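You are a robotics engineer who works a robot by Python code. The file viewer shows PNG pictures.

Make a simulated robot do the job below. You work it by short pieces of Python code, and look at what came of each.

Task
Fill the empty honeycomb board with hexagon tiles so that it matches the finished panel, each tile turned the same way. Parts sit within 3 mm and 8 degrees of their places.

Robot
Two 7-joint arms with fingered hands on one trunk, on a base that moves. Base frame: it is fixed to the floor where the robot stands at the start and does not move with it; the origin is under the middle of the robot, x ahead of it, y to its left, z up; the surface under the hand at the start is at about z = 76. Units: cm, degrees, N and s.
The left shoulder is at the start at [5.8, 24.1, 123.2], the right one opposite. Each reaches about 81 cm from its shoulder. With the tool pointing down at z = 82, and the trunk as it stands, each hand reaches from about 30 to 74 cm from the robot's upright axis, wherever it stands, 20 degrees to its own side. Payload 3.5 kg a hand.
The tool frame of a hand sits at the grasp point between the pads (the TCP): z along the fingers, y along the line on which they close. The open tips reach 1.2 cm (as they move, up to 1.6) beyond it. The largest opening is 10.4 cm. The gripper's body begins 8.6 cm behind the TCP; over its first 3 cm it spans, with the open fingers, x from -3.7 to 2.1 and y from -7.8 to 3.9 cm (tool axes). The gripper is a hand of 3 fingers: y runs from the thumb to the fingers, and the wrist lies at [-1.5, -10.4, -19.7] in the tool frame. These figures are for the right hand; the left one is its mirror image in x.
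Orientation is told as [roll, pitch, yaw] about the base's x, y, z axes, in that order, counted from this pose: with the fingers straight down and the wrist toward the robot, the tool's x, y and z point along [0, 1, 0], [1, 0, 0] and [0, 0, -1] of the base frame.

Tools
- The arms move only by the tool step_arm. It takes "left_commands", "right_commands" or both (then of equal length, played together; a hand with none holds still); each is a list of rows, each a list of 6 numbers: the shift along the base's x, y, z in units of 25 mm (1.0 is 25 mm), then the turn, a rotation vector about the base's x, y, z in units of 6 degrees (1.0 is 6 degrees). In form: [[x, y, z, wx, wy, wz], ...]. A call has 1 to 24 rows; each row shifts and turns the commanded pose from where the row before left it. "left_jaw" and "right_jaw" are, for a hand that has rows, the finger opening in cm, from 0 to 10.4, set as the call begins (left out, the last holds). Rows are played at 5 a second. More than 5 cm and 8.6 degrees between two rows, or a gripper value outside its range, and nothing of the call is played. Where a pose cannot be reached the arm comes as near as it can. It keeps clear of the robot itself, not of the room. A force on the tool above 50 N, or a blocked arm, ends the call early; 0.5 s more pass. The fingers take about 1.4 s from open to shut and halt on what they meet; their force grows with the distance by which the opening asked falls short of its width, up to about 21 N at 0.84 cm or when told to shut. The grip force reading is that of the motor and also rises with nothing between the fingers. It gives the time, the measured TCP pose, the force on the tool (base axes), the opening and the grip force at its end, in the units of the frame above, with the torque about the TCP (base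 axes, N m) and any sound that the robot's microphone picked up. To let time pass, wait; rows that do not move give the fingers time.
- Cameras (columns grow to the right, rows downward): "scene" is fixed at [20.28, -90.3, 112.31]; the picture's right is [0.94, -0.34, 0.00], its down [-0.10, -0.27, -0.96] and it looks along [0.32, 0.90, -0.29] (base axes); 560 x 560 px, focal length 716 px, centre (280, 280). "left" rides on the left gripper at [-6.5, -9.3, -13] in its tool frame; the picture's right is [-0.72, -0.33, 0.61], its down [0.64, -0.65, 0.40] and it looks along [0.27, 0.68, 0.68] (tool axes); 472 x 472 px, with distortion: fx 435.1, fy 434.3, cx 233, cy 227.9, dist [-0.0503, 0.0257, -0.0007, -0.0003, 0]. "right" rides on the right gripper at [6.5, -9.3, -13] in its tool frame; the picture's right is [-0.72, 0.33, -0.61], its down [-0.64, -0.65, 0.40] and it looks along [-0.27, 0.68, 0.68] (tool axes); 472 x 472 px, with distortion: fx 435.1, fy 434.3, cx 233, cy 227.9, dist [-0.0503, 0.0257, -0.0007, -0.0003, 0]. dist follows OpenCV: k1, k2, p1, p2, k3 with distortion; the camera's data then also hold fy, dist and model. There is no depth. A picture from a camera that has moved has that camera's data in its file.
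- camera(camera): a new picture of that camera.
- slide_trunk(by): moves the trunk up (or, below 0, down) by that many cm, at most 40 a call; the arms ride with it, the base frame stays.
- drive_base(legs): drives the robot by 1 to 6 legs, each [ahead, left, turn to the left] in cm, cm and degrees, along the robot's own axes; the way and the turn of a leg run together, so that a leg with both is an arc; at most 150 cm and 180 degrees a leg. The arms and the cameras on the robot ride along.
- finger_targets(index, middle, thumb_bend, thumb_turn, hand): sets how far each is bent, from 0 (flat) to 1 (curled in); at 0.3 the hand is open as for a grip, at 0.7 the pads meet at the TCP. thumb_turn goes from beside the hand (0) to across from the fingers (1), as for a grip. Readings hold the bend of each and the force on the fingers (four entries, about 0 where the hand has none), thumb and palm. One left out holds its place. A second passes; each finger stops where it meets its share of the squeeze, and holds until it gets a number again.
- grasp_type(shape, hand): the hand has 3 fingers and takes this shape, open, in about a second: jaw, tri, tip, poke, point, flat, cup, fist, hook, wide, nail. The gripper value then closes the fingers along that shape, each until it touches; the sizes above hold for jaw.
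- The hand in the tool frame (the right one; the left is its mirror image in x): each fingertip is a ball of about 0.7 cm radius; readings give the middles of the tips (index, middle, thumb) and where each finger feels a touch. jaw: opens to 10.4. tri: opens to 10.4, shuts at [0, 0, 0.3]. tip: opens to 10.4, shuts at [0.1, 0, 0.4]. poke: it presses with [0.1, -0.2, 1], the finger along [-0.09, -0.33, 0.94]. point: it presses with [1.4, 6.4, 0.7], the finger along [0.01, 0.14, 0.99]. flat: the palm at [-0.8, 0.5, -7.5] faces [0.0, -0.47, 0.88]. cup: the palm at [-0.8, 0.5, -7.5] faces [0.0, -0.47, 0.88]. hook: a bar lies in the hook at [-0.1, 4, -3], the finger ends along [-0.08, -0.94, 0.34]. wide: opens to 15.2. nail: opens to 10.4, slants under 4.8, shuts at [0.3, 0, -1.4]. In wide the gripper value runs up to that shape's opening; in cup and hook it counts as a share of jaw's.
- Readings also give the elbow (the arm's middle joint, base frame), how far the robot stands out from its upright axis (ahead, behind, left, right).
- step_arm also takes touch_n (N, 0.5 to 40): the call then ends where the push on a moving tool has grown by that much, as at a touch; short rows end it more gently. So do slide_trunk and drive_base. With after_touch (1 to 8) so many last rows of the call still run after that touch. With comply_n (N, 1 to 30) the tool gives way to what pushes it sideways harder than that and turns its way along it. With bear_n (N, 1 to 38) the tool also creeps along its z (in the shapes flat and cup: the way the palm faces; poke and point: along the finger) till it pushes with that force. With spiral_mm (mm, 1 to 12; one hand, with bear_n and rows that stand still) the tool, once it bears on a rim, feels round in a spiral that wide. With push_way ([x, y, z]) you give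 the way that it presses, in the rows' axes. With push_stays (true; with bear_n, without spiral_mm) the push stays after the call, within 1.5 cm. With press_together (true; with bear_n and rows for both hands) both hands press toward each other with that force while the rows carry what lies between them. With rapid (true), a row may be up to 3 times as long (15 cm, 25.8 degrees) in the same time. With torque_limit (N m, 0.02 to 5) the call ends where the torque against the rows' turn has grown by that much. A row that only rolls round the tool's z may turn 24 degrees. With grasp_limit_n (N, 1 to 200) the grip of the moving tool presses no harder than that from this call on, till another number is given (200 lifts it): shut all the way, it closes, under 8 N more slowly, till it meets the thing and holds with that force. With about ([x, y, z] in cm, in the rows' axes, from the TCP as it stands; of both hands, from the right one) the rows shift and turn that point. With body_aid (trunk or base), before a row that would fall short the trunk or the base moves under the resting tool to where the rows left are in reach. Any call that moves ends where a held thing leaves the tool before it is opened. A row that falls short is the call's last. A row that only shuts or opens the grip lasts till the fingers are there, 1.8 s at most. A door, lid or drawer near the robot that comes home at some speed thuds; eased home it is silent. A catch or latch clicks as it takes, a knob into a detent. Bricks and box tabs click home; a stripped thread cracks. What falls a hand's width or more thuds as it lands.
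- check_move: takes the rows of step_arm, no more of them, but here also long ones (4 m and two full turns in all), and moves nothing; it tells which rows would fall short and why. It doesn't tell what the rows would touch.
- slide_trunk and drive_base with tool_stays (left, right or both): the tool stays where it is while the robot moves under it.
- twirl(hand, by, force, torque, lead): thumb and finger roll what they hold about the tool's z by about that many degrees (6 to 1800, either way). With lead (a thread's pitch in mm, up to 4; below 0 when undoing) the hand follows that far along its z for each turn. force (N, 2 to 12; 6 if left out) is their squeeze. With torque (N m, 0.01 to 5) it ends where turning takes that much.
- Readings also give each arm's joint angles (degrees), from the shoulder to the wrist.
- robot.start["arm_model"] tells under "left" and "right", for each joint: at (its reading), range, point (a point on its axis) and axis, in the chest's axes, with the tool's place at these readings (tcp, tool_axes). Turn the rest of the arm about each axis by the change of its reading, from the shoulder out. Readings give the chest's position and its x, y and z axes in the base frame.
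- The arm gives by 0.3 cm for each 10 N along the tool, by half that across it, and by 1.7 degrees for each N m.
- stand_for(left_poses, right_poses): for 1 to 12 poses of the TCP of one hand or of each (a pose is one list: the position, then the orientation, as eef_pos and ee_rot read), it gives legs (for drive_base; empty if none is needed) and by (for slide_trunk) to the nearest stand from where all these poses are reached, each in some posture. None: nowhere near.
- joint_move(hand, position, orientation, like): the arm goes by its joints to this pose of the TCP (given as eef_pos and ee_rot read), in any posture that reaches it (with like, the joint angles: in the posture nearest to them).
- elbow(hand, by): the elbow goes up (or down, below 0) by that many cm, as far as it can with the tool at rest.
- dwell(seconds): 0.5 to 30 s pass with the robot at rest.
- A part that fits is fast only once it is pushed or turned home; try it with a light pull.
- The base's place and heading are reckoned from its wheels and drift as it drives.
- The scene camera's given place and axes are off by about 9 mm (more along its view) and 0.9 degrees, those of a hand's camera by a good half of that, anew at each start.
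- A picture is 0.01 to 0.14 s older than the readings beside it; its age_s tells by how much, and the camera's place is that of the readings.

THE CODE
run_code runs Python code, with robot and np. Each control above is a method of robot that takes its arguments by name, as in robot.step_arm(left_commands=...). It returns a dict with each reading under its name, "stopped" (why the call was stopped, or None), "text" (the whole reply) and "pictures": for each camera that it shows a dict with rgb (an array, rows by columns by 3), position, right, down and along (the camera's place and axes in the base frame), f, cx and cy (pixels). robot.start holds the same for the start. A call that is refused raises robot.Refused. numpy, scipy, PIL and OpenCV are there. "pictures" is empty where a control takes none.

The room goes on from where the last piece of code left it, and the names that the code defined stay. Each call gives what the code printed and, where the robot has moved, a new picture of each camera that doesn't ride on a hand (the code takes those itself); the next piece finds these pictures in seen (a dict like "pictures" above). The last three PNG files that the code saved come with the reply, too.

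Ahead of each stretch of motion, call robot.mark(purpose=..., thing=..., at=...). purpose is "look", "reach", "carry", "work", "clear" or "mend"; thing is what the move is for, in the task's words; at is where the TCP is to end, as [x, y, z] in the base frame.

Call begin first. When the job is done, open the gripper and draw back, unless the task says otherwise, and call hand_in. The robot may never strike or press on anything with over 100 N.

Request:
begin()

```text
The code runs in /workdir/runs/start0.
t: 0.0
left_eef_pos: [38.77, 26.69, 98.48]
left_ee_rot: [0.0, 0.0, 0.0]
left_force: [-0.9, 0.9, 0.6]
left_moment: [0.02, 0.0, 0.0]
left_grip_width: 10.35
left_grip_force: 0.0
left_shape: jaw
left_bend: [0.3, 0.3, 0.3, 0.97]
left_finger forces: [0.0, 0.0, 0.0, 0.0, 0.0, 0.0]
left_fingertips: [[-0.6, 5.76, 0.34], [1.06, 5.92, 0.44], [-0.05, -5.92, 0.23]]
left_joint angles: [15.0, 36.0, -4.2, 143.8, 30.3, -106.2, 32.0]
left_elbow: [12.67, 41.54, 99.43]
right_eef_pos: [56.73, -1.63, 98.79]
right_ee_rot: [0.0, 0.0, 0.0]
right_force: [-0.2, -0.4, -0.3]
right_moment: [-0.01, 0.0, -0.01]
right_grip_width: 10.32
right_grip_force: 0.1
right_shape: jaw
right_bend: [0.3, 0.3, 0.3, 0.97]
right_finger forces: [0.0, 0.0, 0.0, 0.0, 0.1, 0.0]
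right_fingertips: [[0.5, 5.78, 0.29], [-1.16, 5.88, 0.4], [-0.01, -5.94, 0.17]]
right_joint angles: [72.6, 11.5, -67.3, 87.9, 31.5, -90.0, 63.7]
right_elbow: [33.83, -27.52, 112.09]
trunk travel left (down, up): [-32.9, 42.6]
robot x, y, heading: [0.14, 0.06, -0.2]
stands out: [64.3, 24.0, 48.8, 34.3]
chest position: [3.75, 0.03, 123.36]
chest axes: [[0.9944, 0.0, -0.1056], [0.0, 1.0, 0.0], [0.1056, 0.0, 0.9944]]
at 0 s; pictures: scene
```

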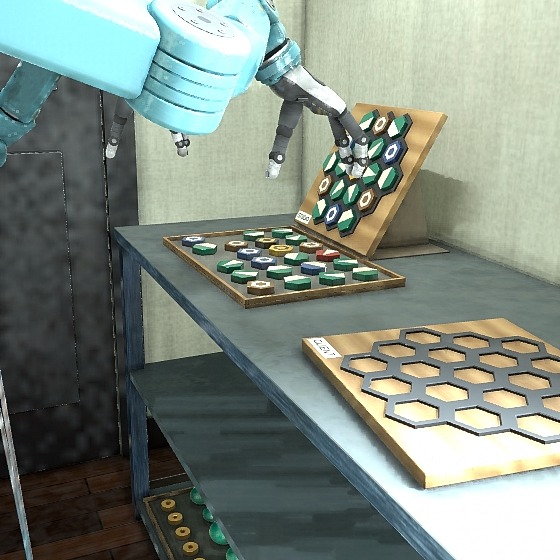

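```python
from PIL import Image
import cv2, json
print({k:v for k,v in robot.start.items() if k not in('pictures','text')})
P={}
for c in ['scene','left','right']:
    r=robot.camera(camera=c)
    p=r['pictures'][c]; P[c]=p
    print(c,{k:v for k,v in p.items() if k!='rgb'})
    im=Image.fromarray(p['rgb']); im.resize((im.width*2,im.height*2),Image.LANCZOS).save(f'{c}0.png')
```

```text
{'stopped': None, 't': 0.0, 'left_eef_pos': [38.77, 26.69, 98.48], 'left_ee_rot': [0.0, 0.0, 0.0], 'left_force': [-0.9, 0.9, 0.6], 'left_moment': [0.02, 0.0, 0.0], 'left_grip_width': 10.35, 'left_grip_force': 0.0, 'left_shape': 'jaw', 'left_bend': [0.3, 0.3, 0.3, 0.97], 'left_finger forces': [0.0, 0.0, 0.0, 0.0, 0.0, 0.0], 'left_fingertips': [[-0.6, 5.76, 0.34], [1.06, 5.92, 0.44], [-0.05, -5.92, 0.23]], 'left_joint angles': [15.0, 36.0, -4.2, 143.8, 30.3, -106.2, 32.0], 'left_elbow': [12.67, 41.54, 99.43], 'right_eef_pos': [56.73, -1.63, 98.79], 'right_ee_rot': [0.0, 0.0, 0.0], 'right_force': [-0.2, -0.4, -0.3], 'right_moment': [-0.01, 0.0, -0.01], 'right_grip_width': 10.32, 'right_grip_force': 0.1, 'right_shape': 'jaw', 'right_bend': [0.3, 0.3, 0.3, 0.97], 'right_finger forces': [0.0, 0.0, 0.0, 0.0, 0.1, 0.0], 'right_fingertips': [[0.5, 5.78, 0.29], [-1.16, 5.88, 0.4], [-0.01, -5.94, 0.17]], 'right_joint angles': [72.6, 11.5, -67.3, 87.9, 31.5, -90.0, 63.7], 'right_elbow': [33.83, -27.52, 112.09], 'trunk travel left (down, up)': [-32.9, 42.6], 'robot x, y, heading': [0.14, 0.06, -0.2], 'stands out': [64.3, 24.0, 48.8, 34.3], 'chest position': [3.75, 0.03, 123.36], 'chest axes': [[0.9944, 0.0, -0.1056], [0.0, 1.0, 0.0], [0.1056, 0.0, 0.9944]], 'arm_model': {'left': {'at': [15.05, 35.97, -4.18, 143.81, 30.25, -106.19, 32.0], 'range': [[-66.0, 170.0], [-23.0, 147.0], [-147.0, 147.0], [2.0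, 144.0], [-164.0, 164.0], [-115.0, 115.0], [-172.0, 172.0]], 'point': [[2.0, 17.35, 0.0], [2.0, 24.05, 0.0], [3.9, 29.37, -7.07], [11.14, 41.6, -22.95], [17.37, 37.92, -17.0], [25.04, 28.29, -2.63], [28.79, 28.29, -6.65]], 'axis': [[0.0, -1.0, 0.0], [0.9657, 0.0, 0.2596], [-0.2101, -0.5874, 0.7816], [0.0817, -0.8072, -0.5847], [-0.4056, 0.5089, -0.7593], [-0.3881, -0.848, -0.361], [-0.6817, 0.0005, 0.7317]], 'slides': [False, False, False, False, False, False, False], 'tcp': [37.48, 26.77, -21.16], 'tool_axes': [[0.0005, 1.0, -0.0002], [0.9946, -0.0004, 0.1041], [0.1041, -0.0003, -0.9946]]}, 'right': {'at': [72.6, 11.47, -67.3, 87.89, 31.45, -90.0, 63.66], 'range': [[-66.0, 170.0], [-23.0, 147.0], [-147.0, 147.0], [2.0, 144.0], [-164.0, 164.0], [-115.0, 115.0], [-172.0, 172.0]], 'point': [[2.0, -17.35, 0.0], [2.0, -24.05, 0.0], [10.46, -25.85, -2.65], [31.04, -27.45, -7.94], [36.59, -20.14, -6.12], [42.73, -3.17, -0.4], [46.49, -3.17, -4.42]], 'axis': [[0.0, -1.0, 0.0], [-0.2991, 0.0, -0.9542], [0.9352, -0.1989, -0.2931], [0.2027, -0.3782, 0.9033], [0.3247, 0.8962, 0.3023], [0.655, -0.4437, 0.6117], [0.6823, -0.0006, -0.7311]], 'slides': [False, False, False, False, False, False, False], 'tcp': [55.19, -1.67, -18.92], 'tool_axes': [[0.0004, 1.0, -0.0005], [0.9945, -0.0003, 0.105], [0.105, -0.0005, -0.9945]]}}}
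scene {'position': array([ 20.28, -90.3 , 112.31]), 'right': array([ 0.9419, -0.3359,  0.    ]), 'down': array([-0.0974, -0.2731, -0.957 ]), 'along': array([ 0.3215,  0.9014, -0.29  ]), 'f': 715.8, 'cx': 280.0, 'cy': 280.0, 'age_s': 0.074}
left {'position': array([ 29.57,  20.27, 111.45]), 'right': array([-0.3271, -0.7204, -0.6116]), 'down': array([-0.6533,  0.64  , -0.4045]), 'along': array([ 0.6828,  0.2672, -0.68  ]), 'f': 435.1, 'cx': 233.0, 'cy': 227.9, 'fy': 434.3, 'dist': array([-0.0503,  0.0257, -0.0007, -0.0003,  0.    ]), 'model': 'radial', 'age_s': 0.045}
right {'position': array([ 47.43,   4.85, 111.79]), 'right': array([ 0.3268, -0.7191,  0.6133]), 'down': array([-0.6533, -0.6408, -0.4032]), 'along': array([ 0.6829, -0.269 , -0.6792]), 'f': 435.1, 'cx': 233.0, 'cy': 227.9, 'fy': 434.3, 'dist': array([-0.0503,  0.0257, -0.0007, -0.0003,  0.    ]), 'model': 'radial', 'age_s': 0.019}
at 0 s; pictures: scene0.png, left0.png, right0.png
```

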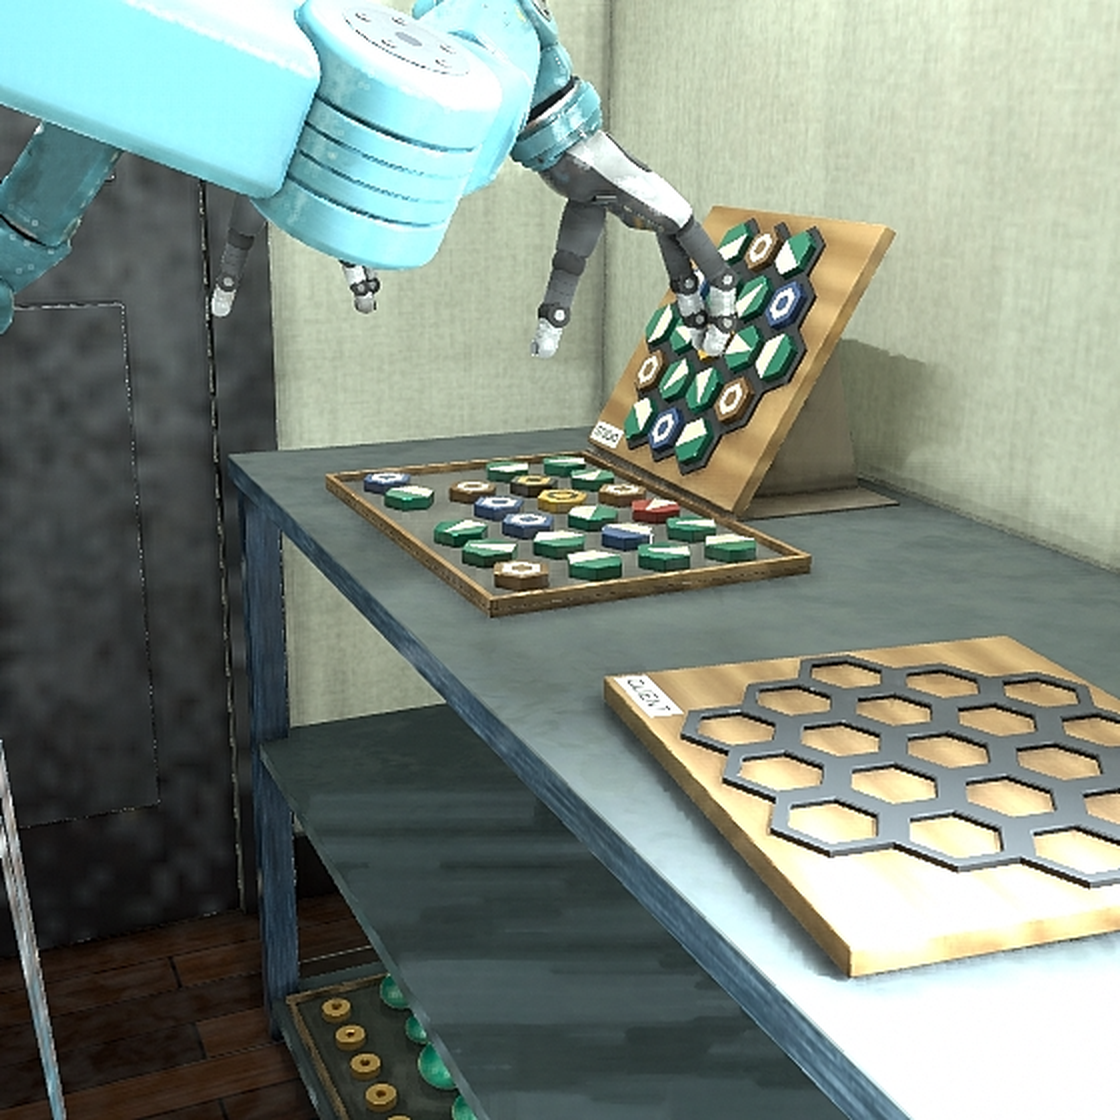

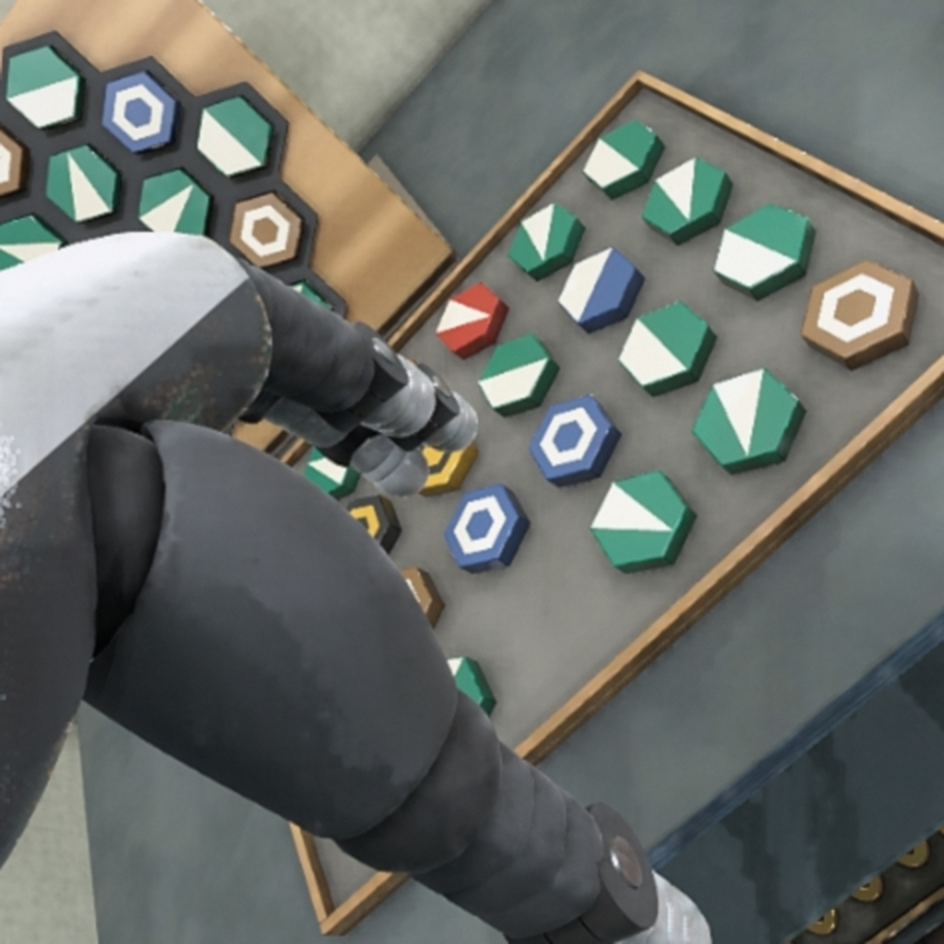

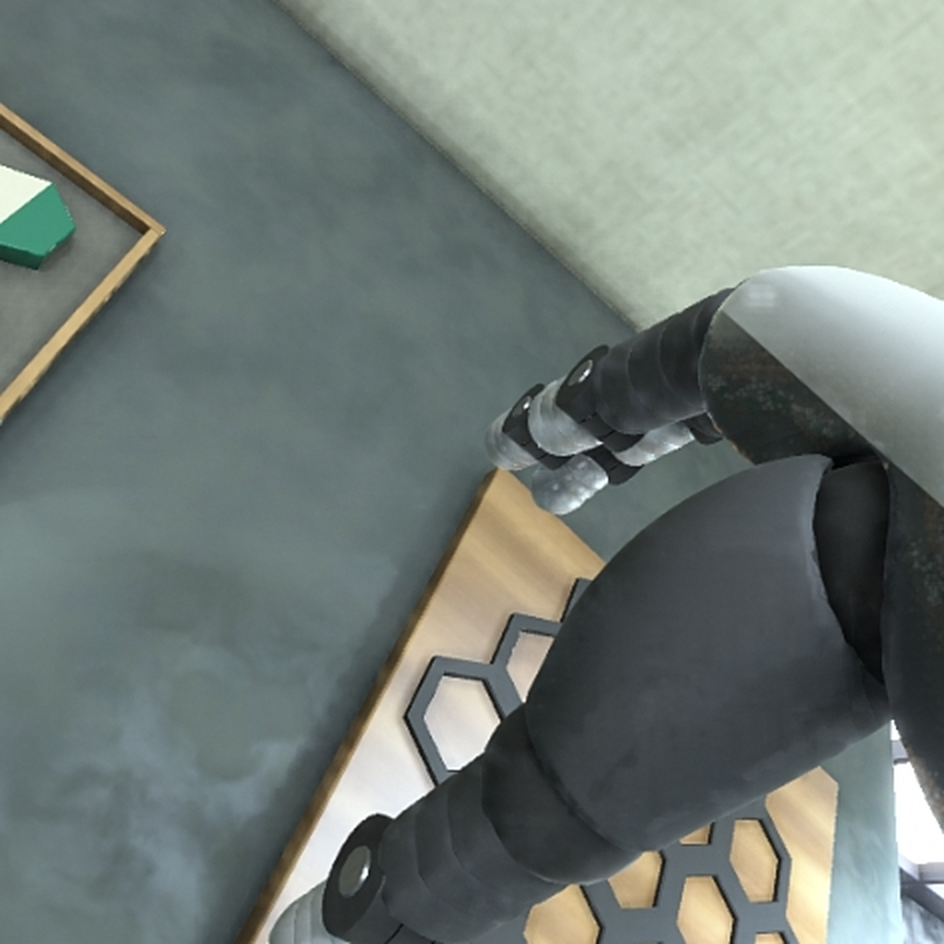

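```python
from scipy.spatial.transform import Rotation as Rot
import pickle
def camR(p):
    R=np.array([p['right'],p['down'],p['along']],float)
    u,s,vt=np.linalg.svd(R); return u@vt
def proj(p,X):
    X=np.asarray(X,float); sh=X.shape[:-1]
    c=(X.reshape(-1,3)-p['position'])@camR(p).T
    x=c[:,0]/c[:,2]; y=c[:,1]/c[:,2]
    if 'dist' in p:
        k1,k2,p1,p2,k3=p['dist']; r2=x*x+y*y
        d=1+k1*r2+k2*r2*r2+k3*r2**3
        x,y=x*d+2*p1*x*y+p2*(r2+2*x*x), y*d+p1*(r2+2*y*y)+2*p2*x*y
    uv=np.stack([p['f']*x+p['cx'],p.get('fy',p['f'])*y+p['cy']],-1)
    uv[c[:,2]<=0]=-1e4
    return uv.reshape(sh+(2,))
def ray(p,uv):
    uv=np.asarray(uv,float).reshape(-1,2)
    K=np.array([[p['f'],0,p['cx']],[0,p.get('fy',p['f']),p['cy']],[0,0,1]])
    n=cv2.undistortPoints(uv.reshape(-1,1,2),K,np.array(p.get('dist',np.zeros(5)),float)).reshape(-1,2)
    d=np.c_[n,np.ones(len(n))]@camR(p)
    return d/np.linalg.norm(d,axis=1)[:,None]
def unproj(p,uv,z):
    d=ray(p,uv); t=(z-p['position'][2])/d[:,2]
    return p['position']+d*t[:,None]
def tri(obs):
    A=np.zeros((3,3));b=np.zeros(3)
    for p,uv in obs:
        d=ray(p,uv)[0]; M=np.eye(3)-np.outer(d,d); A+=M; b+=M@p['position']
    X=np.linalg.solve(A,b)
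    return X,[np.round(proj(p,X)-uv,1) for p,uv in obs]
def topview(p,z,x0,x1,y0,y1,s=20):
    # image up = +x, left = +y
    xs=x1-(np.arange(int((x1-x0)*s))+.5)/s; ys=y1-(np.arange(int((y1-y0)*s))+.5)/s
    X,Y=np.meshgrid(xs,ys,indexing='ij')
    uv=proj(p,np.stack([X,Y,np.full_like(X,z)],-1)).astype(np.float32)
    return cv2.remap(p['rgb'],uv[...,0],uv[...,1],cv2.INTER_CUBIC)
def grid(img,x0,x1,y0,y1,s,step=5):
    img=img.copy()
    for x in range(int(np.ceil(x0/step))*step,int(x1)+1,step):
        r=int((x1-x)*s); cv2.line(img,(0,r),(12,r),(255,0,0),1); cv2.putText(img,str(x),(14,r+4),0,.4,(255,0,0),1)
    for y in range(int(np.ceil(y0/step))*step,int(y1)+1,step):
        c=int((y1-y)*s); cv2.line(img,(c,0),(c,12),(255,0,0),1); cv2.putText(img,str(y),(c-8,24),0,.4,(255,0,0),1)
    return img
def save(img,n): Image.fromarray(img).save(n)
def crop(p,x0,y0,x1,y1,k,n):
    im=Image.fromarray(p['rgb'][y0:y1,x0:x1]); im.resize((im.width*k,im.height*k),Image.BICUBIC).save(n)
crop(P['scene'],285,90,455,270,6,'a.png')
crop(P['scene'],155,215,415,315,5,'b.png')
save(grid(topview(P['scene'],77,30,95,-45,55,12),30,95,-45,55,12),'c.png')
print(tri([(P['scene'],(405,277)),(P['left'],(320,36)),(P['right'],(82,115))]))
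print(tri([(P['scene'],(163,237)),(P['left'],(163,466))]))
print(tri([(P['scene'],(502,318)),(P['right'],(249,234))]))
```

```text
(array([78.96299854, 11.36132398, 77.8288386 ]), [array([0.5, 0.1]), array([-1. , -1.4]), array([-2.2,  1.4])])
(array([45.12253602, 50.63821782, 78.52549569]), [array([-1.3,  0.6]), array([-1.3, -3. ])])
(array([ 82.34218212, -10.67039287,  77.78269162]), [array([ 1.1, -1.1]), array([-1.4,  1.1])])
at 0 s; pictures: a.png, b.png, c.png
```

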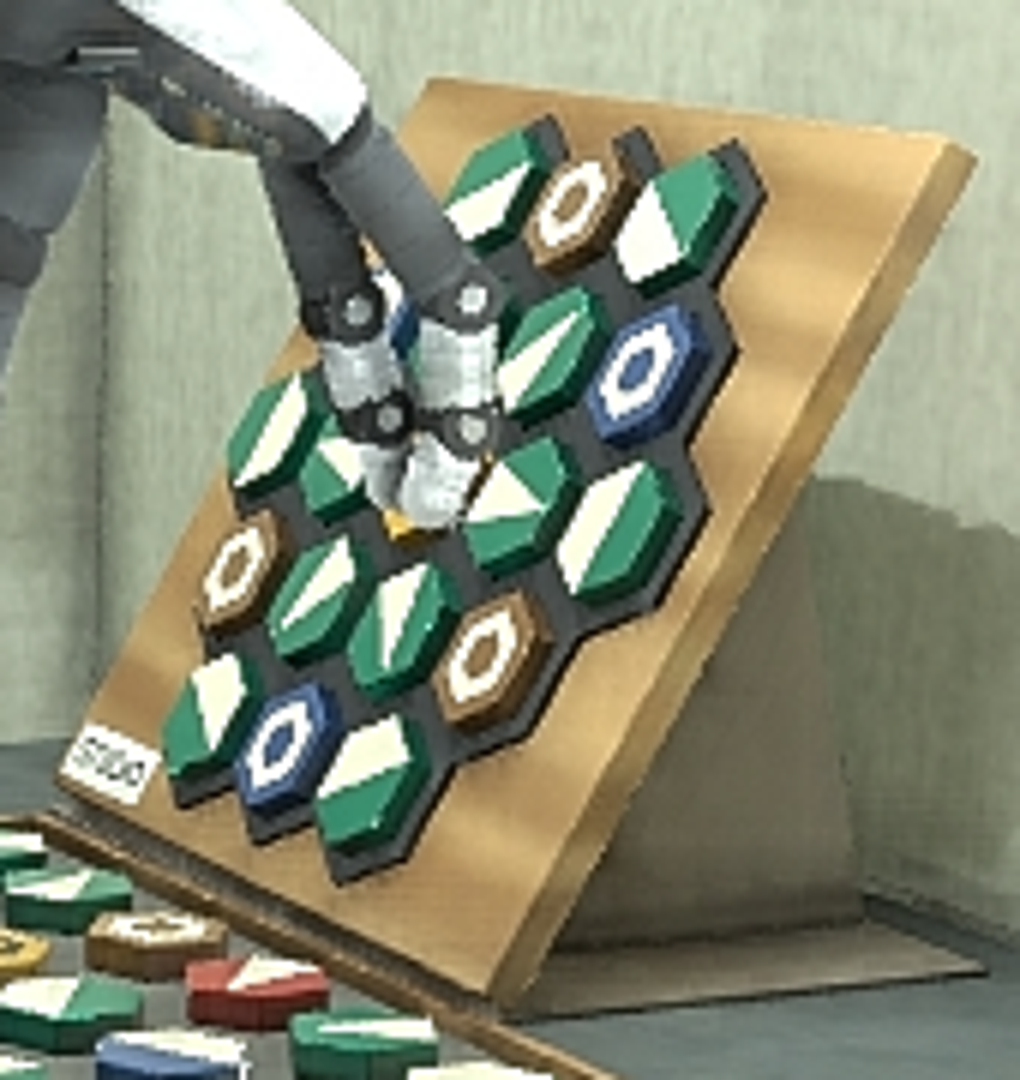

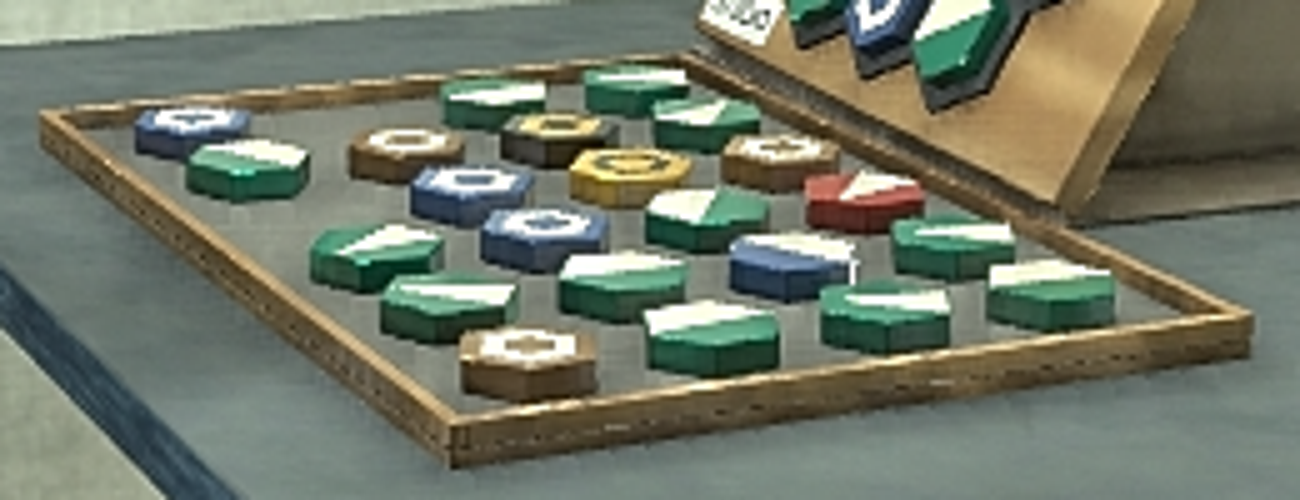

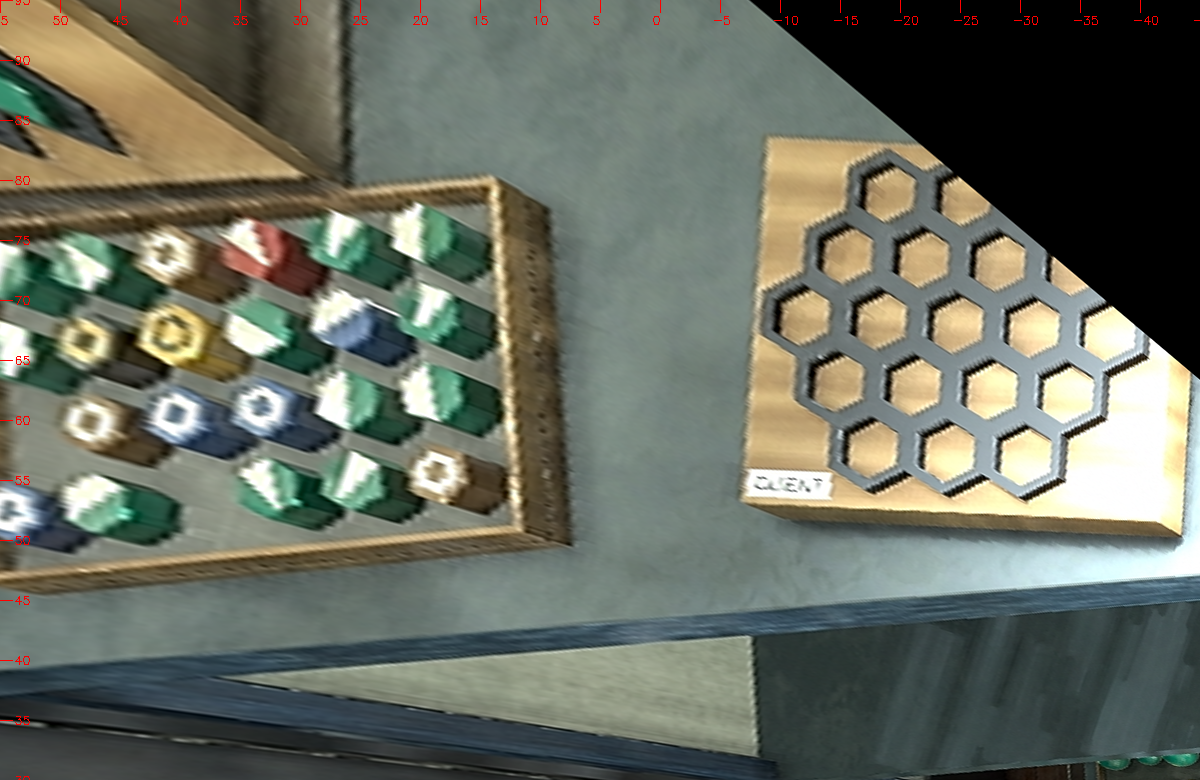

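```python
save(grid(topview(P['left'],77.8,45,85,8,52,25),45,85,8,52,25),'a.png')
save(grid(topview(P['right'],77.8,50,90,-42,2,25),50,90,-42,2,25),'b.png')
crop(P['left'],200,30,472,310,4,'c.png')
for uv in [(114,228),(231,396),(330,490),(430,560)]:
    print(unproj(P['scene'],uv,76))
```

```text
[[38.41863983 74.26527332 76.        ]]
[[ 39.95939818 -18.49560246  76.        ]]
[[ 43.09972582 -39.54427803  76.        ]]
[[ 46.55620771 -50.71935397  76.        ]]
at 0 s; pictures: a.png, b.png, c.png
```

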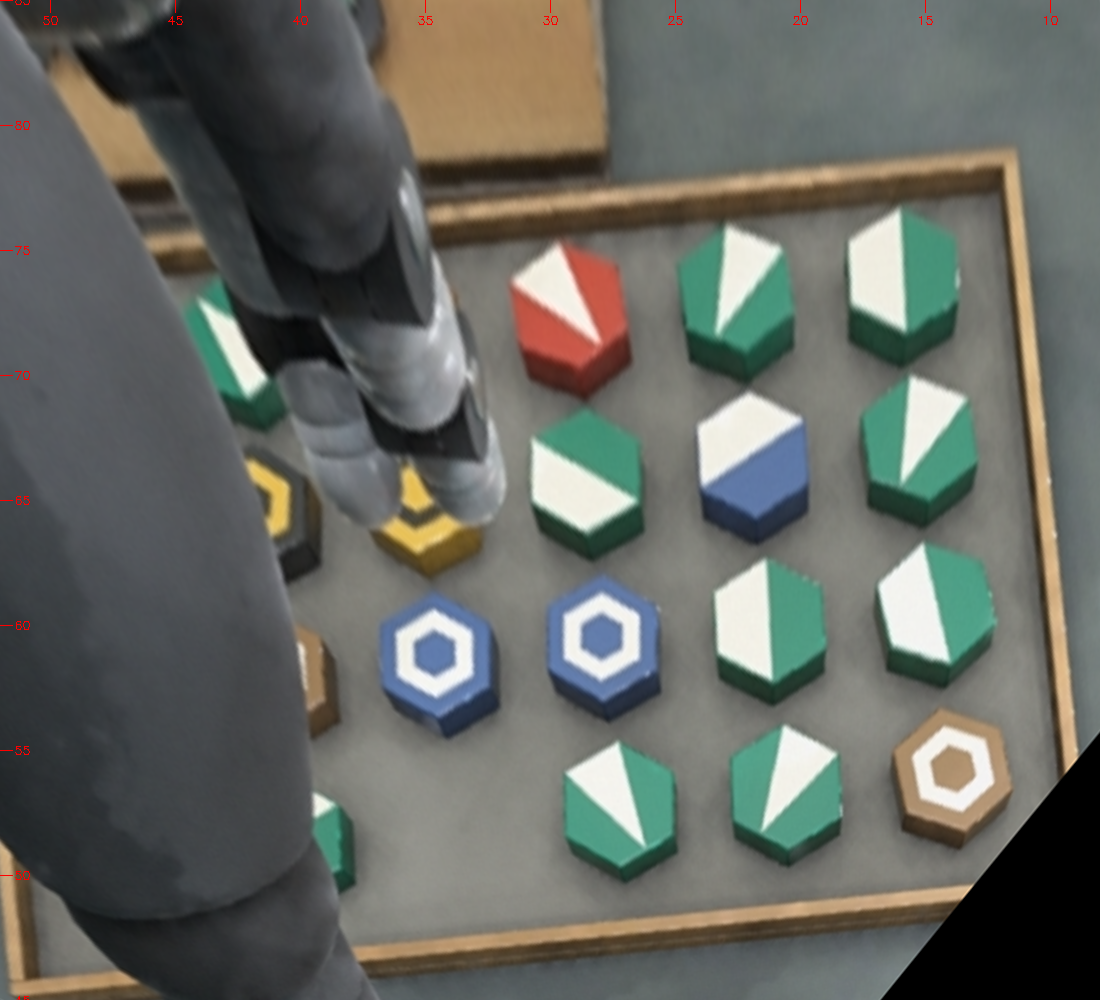

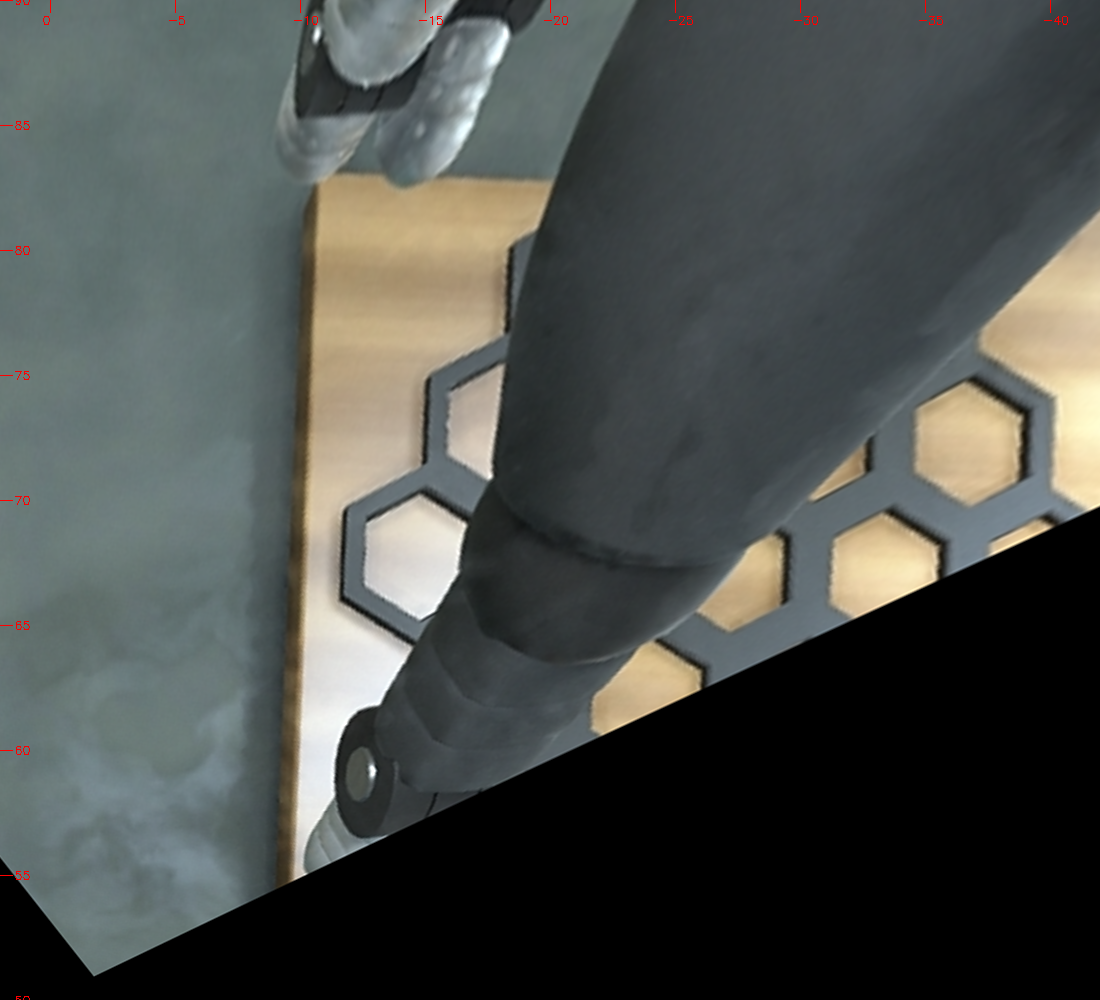

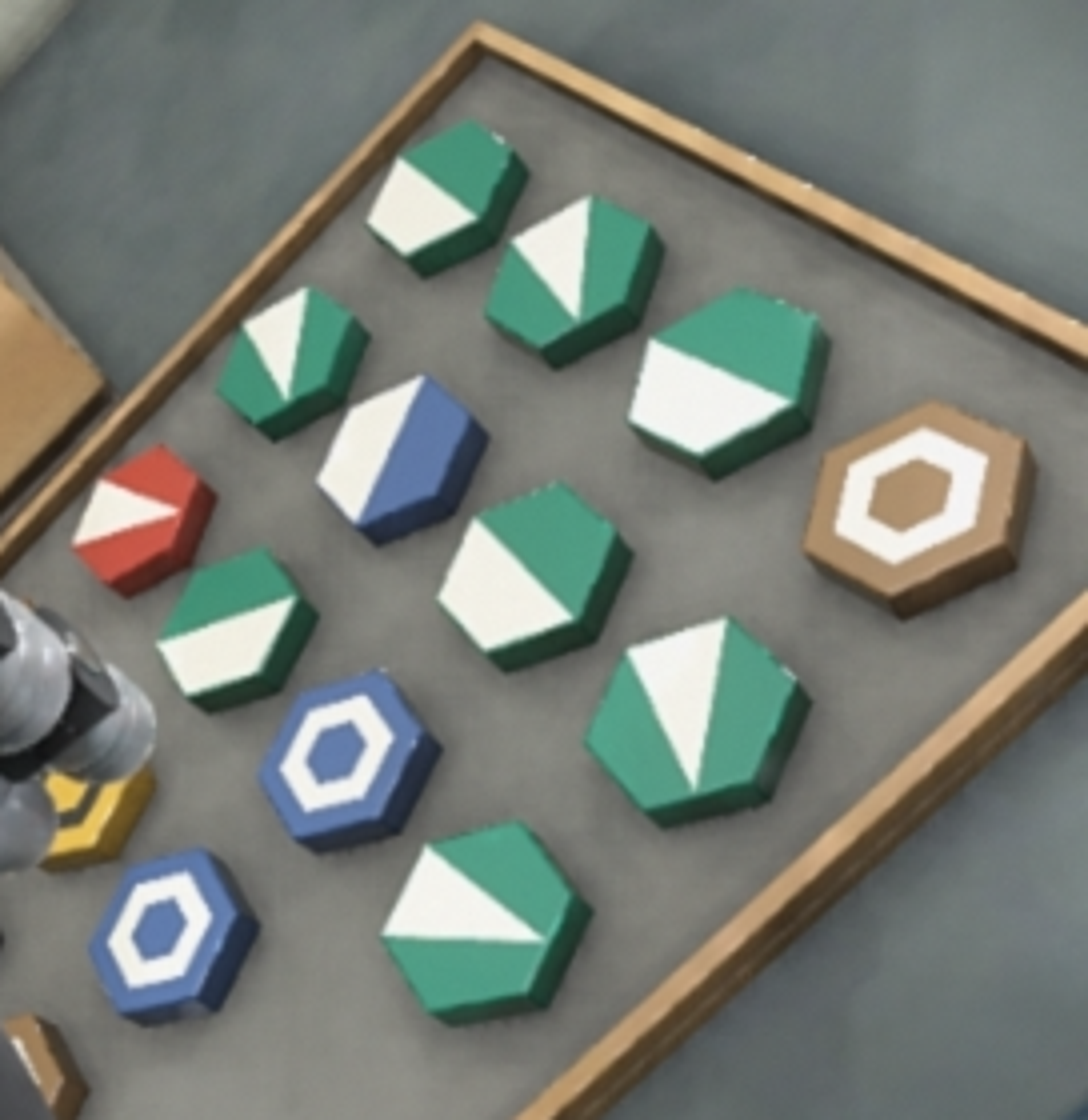

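```python
AM=robot.start['arm_model']
R0=np.array([[0,1,0],[1,0,0],[0,0,-1.]]).T
def Rtool(rpy): return Rot.from_euler('xyz',rpy,degrees=True).as_matrix()@R0
def rod(a,t):
    K=np.array([[0,-a[2],a[1]],[a[2],0,-a[0]],[-a[1],a[0],0]]); return np.eye(3)+np.sin(t)*K+(1-np.cos(t))*K@K
MOD={}
for h in AM:
    m=AM[h]; ax=np.array(m['axis']); ax/=np.linalg.norm(ax,axis=1)[:,None]
    MOD[h]=dict(at=np.array(m['at']),rng=np.array(m['range']),pt=np.array(m['point']),ax=ax,tcp=np.array(m['tcp']),T=np.array(m['tool_axes']).T)
def fk(h,q,jac=False):
    m=MOD[h]; R=np.eye(3); t=np.zeros(3); pts=[];axs=[]
    for i in range(7):
        pts.append(R@m['pt'][i]+t); axs.append(R@m['ax'][i])
        Ri=rod(m['ax'][i],np.radians(q[i]-m['at'][i]))
        t=t+R@(m['pt'][i]-Ri@m['pt'][i]); R=R@Ri
    p=R@m['tcp']+t; T=R@m['T']
    if not jac: return p,T,np.array(pts)
    axs=np.array(axs);pts=np.array(pts)
    return p,T,np.r_[np.cross(axs,p-pts).T,axs.T],pts
s=robot.start
C=np.array(s['chest axes']).T; cp=np.array(s['chest position'])
for h in AM:
    p,T,pts=fk(h,s[h+'_joint angles']); print(C@p+cp,s[h+'_eef_pos']); print((pts@C.T+cp).round(1))
    print(np.linalg.norm(pts[3]-pts[1]),np.linalg.norm(pts[5]-pts[3]))
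for h in ['left','right']:
  for yaws in [(30,-30),(-30,-30),(30,30),(90,-90)]:
    poses=[[72,47,77.5,0,0,yaws[0]],[50,46,77.5,0,0,yaws[0]],[74,16,77.5,0,0,yaws[0]],[78,-33,79,0,0,yaws[1]],[67,-39,79,0,0,yaws[1]],[57,-20,79,0,0,yaws[1]]]
    try:
        r=robot.stand_for(**{h+'_poses':poses}); print(h,yaws,r['text'] if r else r)
    except Exception as e: print(e)
```

```text
[38.7482394  26.79736197 98.31724666] [38.77, 26.69, 98.48]
[[  5.7  17.4 123.1]
 [  5.7  24.1 123.1]
 [  6.9  29.4 115.9]
 [ 12.4  41.6  99.4]
 [ 19.2  38.  104.6]
 [ 28.4  28.3 118.1]
 [ 31.7  28.3 113.7]]
30.302550868708074 27.98693457573996
[56.62573181 -1.65434111 98.70901738] [56.73, -1.63, 98.79]
[[  5.7 -17.3 123.1]
 [  5.7 -24.  123.1]
 [ 13.9 -25.8 119.6]
 [ 33.8 -27.4 112.2]
 [ 39.5 -20.1 113.4]
 [ 46.2  -3.2 118.4]
 [ 49.5  -3.2 114.1]]
30.29728040600344 27.982603032859686
left (30, -30) legs: [[7.5, -7.5, 0.0], [0.0, 0.0, -30.0]]
by: -30.0
left (-30, -30) legs: [[15.0, 0.0, 0.0], [0.0, 0.0, -30.0]]
by: -30.0
left (30, 30) legs: [[15.0, 0.0, 0.0], [0.0, 0.0, -60.0]]
by: -20.0
left (90, -90) legs: [[22.5, -15.0, 0.0], [0.0, 0.0, -30.0]]
by: -10.0
right (30, -30) legs: [[22.5, 22.5, 0.0], [0.0, 0.0, 30.0]]
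by: -10.0
right (-30, -30) legs: [[15.0, 22.5, 0.0], [0.0, 0.0, 30.0]]
by: -30.0
right (30, 30) legs: [[15.0, 7.5, 0.0], [0.0, 0.0, 30.0]]
by: -30.0
right (90, -90) legs: [[22.5, 22.5, 0.0], [0.0, 0.0, 30.0]]
by: -10.0
at 0 s; pictures: scene
```

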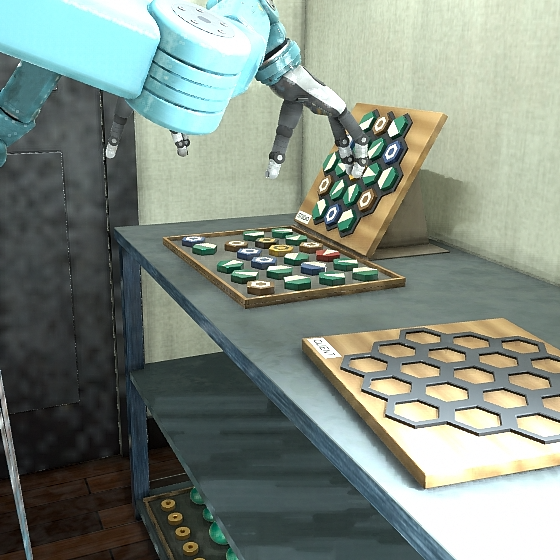

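```python
def avgpic(c,n=6):
    ims=[]
    for i in range(n):
        p=robot.camera(camera=c)['pictures'][c]; ims.append(p['rgb'].astype(float))
    p=dict(p); p['rgb']=np.mean(ims,0).round().astype(np.uint8); return p
for c in P: P[c]=avgpic(c,4)
pc=np.array([(430,78),(948,135),(495,990),(55,775)])/6+[285,90]-0.5
H=cv2.getPerspectiveTransform(np.float32(pc),np.float32([(0,0),(900,0),(900,780),(0,780)]))
save(cv2.warpPerspective(P['scene']['rgb'],H,(900,780),flags=cv2.INTER_CUBIC),'a.png')
im=(255*(P['scene']['rgb'][140:560,0:260]/255.)**0.6).astype(np.uint8)
Image.fromarray(im).resize((650,1050),Image.BICUBIC).save('b.png')
save(grid(topview(P['left'],76,25,60,5,55,20),25,60,5,55,20),'c.png')
```

```text
at 0 s; pictures: a.png, b.png, c.png
```

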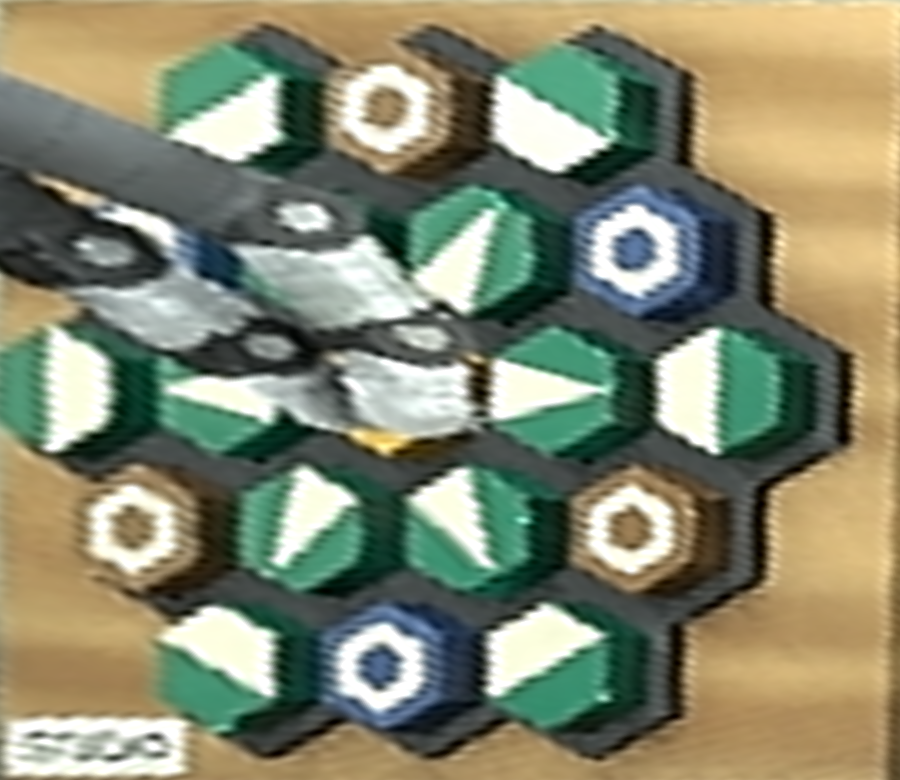

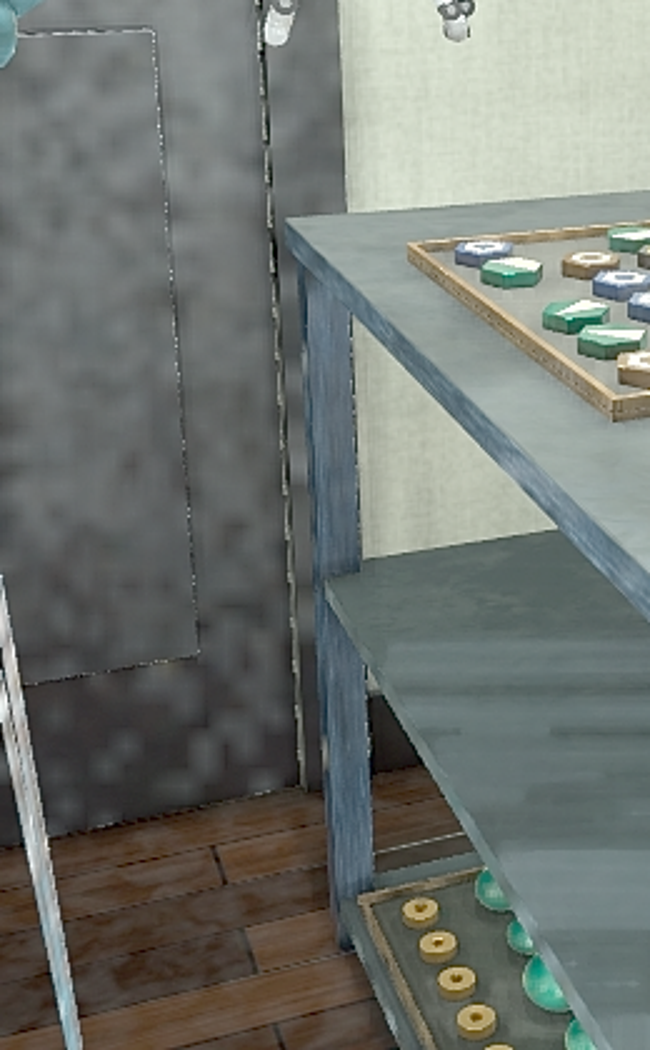

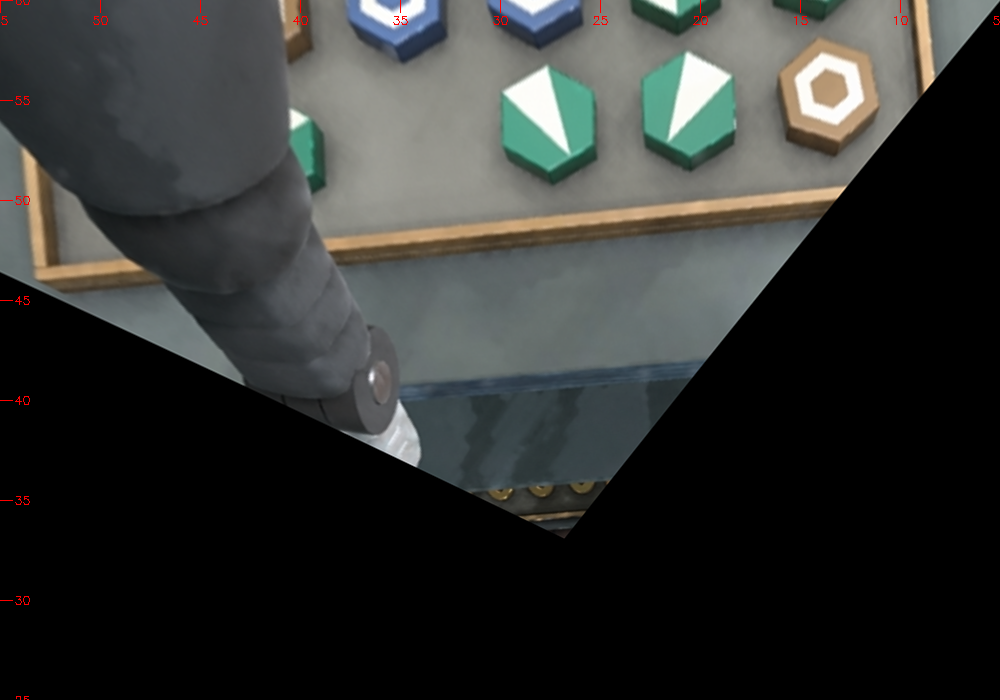

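```python
from scipy.interpolate import BSpline
ST=dict(robot.start)
def upd(r):
    global ST
    for k,v in r.items():
        if k not in('pictures',): ST[k]=v
    return r
def pose(h='left'): return np.array(ST[h+'_eef_pos'],float),np.array(ST[h+'_ee_rot'],float)
def rows_from(ps,rs):
    rows=[]
    for i in range(1,len(ps)):
        w=(Rot.from_euler('xyz',rs[i],degrees=True)*Rot.from_euler('xyz',rs[i-1],degrees=True).inv()).as_rotvec(degrees=True)
        rows.append([float(v) for v in np.r_[(ps[i]-ps[i-1])/2.5,w/6]])
    return rows
def curve(ctrl,n=400):
    ctrl=np.array(ctrl,float); k=min(2,len(ctrl)-1)
    t=np.r_[[0]*k,np.linspace(0,1,len(ctrl)-k+1),[1]*k]
    return BSpline(t,ctrl,k)(np.linspace(0,1,n))
def plan(ctrl,vmax=4.6,wmax=8.0,e0=1.0,e1=1.5,nmin=2):
    # ctrl: rows of [x,y,z,roll,pitch,yaw]; smooth curve, eased at both ends
    c=curve(ctrl); d=np.diff(c,axis=0)
    cost=np.maximum(np.linalg.norm(d[:,:3],axis=1)/vmax,np.linalg.norm(d[:,3:],axis=1)/wmax)+1e-9
    S=np.r_[0,np.cumsum(cost)]; L=S[-1]
    for n in range(nmin,80):
        k=np.arange(n)+.5
        v=np.minimum(1,np.minimum(k/max(e0*1.5,1e-3),(n-k)/max(e1*1.5,1e-3)))
        if v.sum()>=L: break
    s=np.r_[0,np.cumsum(v)]/v.sum()*L
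    q=np.stack([np.interp(s,S,c[:,j]) for j in range(6)],1)
    return rows_from(q[:,:3],q[:,3:]),q
def brief(r,h='left'):
    print('t',r['t'],'stop',r['stopped'],'pos',r[h+'_eef_pos'],'rot',r[h+'_ee_rot'],'F',r[h+'_force'],'w',r[h+'_grip_width'],'gf',r[h+'_grip_force'],'elb',r[h+'_elbow'],'q',r[h+'_joint angles'])
p,o=pose('right')
rowsR,q=plan([np.r_[p,o],[30,-22,100,0,12,10],[22,-30,88,0,28,20],[20,-32,72,0,35,20]])
print(len(rowsR)); print(q.round(1))
print(robot.check_move(right_commands=rowsR)['text'])
```

```text
16
[[ 56.7  -1.6  98.8   0.    0.    0. ]
 [ 55.5  -2.5  98.8   0.    0.5   0.4]
 [ 52.   -5.3  99.    0.    2.2   1.8]
 [ 48.4  -8.   99.    0.    3.9   3.2]
 [ 44.8 -10.8  98.9   0.    5.7   4.7]
 [ 41.3 -13.5  98.8   0.    7.6   6.2]
 [ 37.7 -16.3  98.5   0.    9.7   7.8]
 [ 34.2 -19.1  97.9   0.   12.    9.5]
 [ 30.8 -21.8  97.1   0.   14.5  11.3]
 [ 27.6 -24.6  95.5   0.   17.7  13.5]
 [ 25.2 -26.8  92.6   0.   21.7  16. ]
 [ 23.5 -28.5  88.7   0.   25.3  17.8]
 [ 22.3 -29.7  84.6   0.   28.4  18.9]
 [ 21.3 -30.7  80.3   0.   30.9  19.6]
 [ 20.5 -31.5  75.9   0.   33.2  19.9]
 [ 20.1 -31.9  73.    0.   34.6  20. ]
 [ 20.  -32.   72.    0.   35.   20. ]]
right hand would fall short: row 7, 8, 9 (row 7: joint 4 at its end (1 is at the shoulder); short by 0.4 cm and 0.0 degrees; another posture of the arm reaches the last pose; with body_aid the robot looks for a place from which the rows are in reach)
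right fingertips at the last pose, as now bent (base frame): [[24.1, -29.9, 68.5], [24.7, -31.5, 68.3], [15.3, -33.7, 75.3]]
at 0 s; pictures: scene
```

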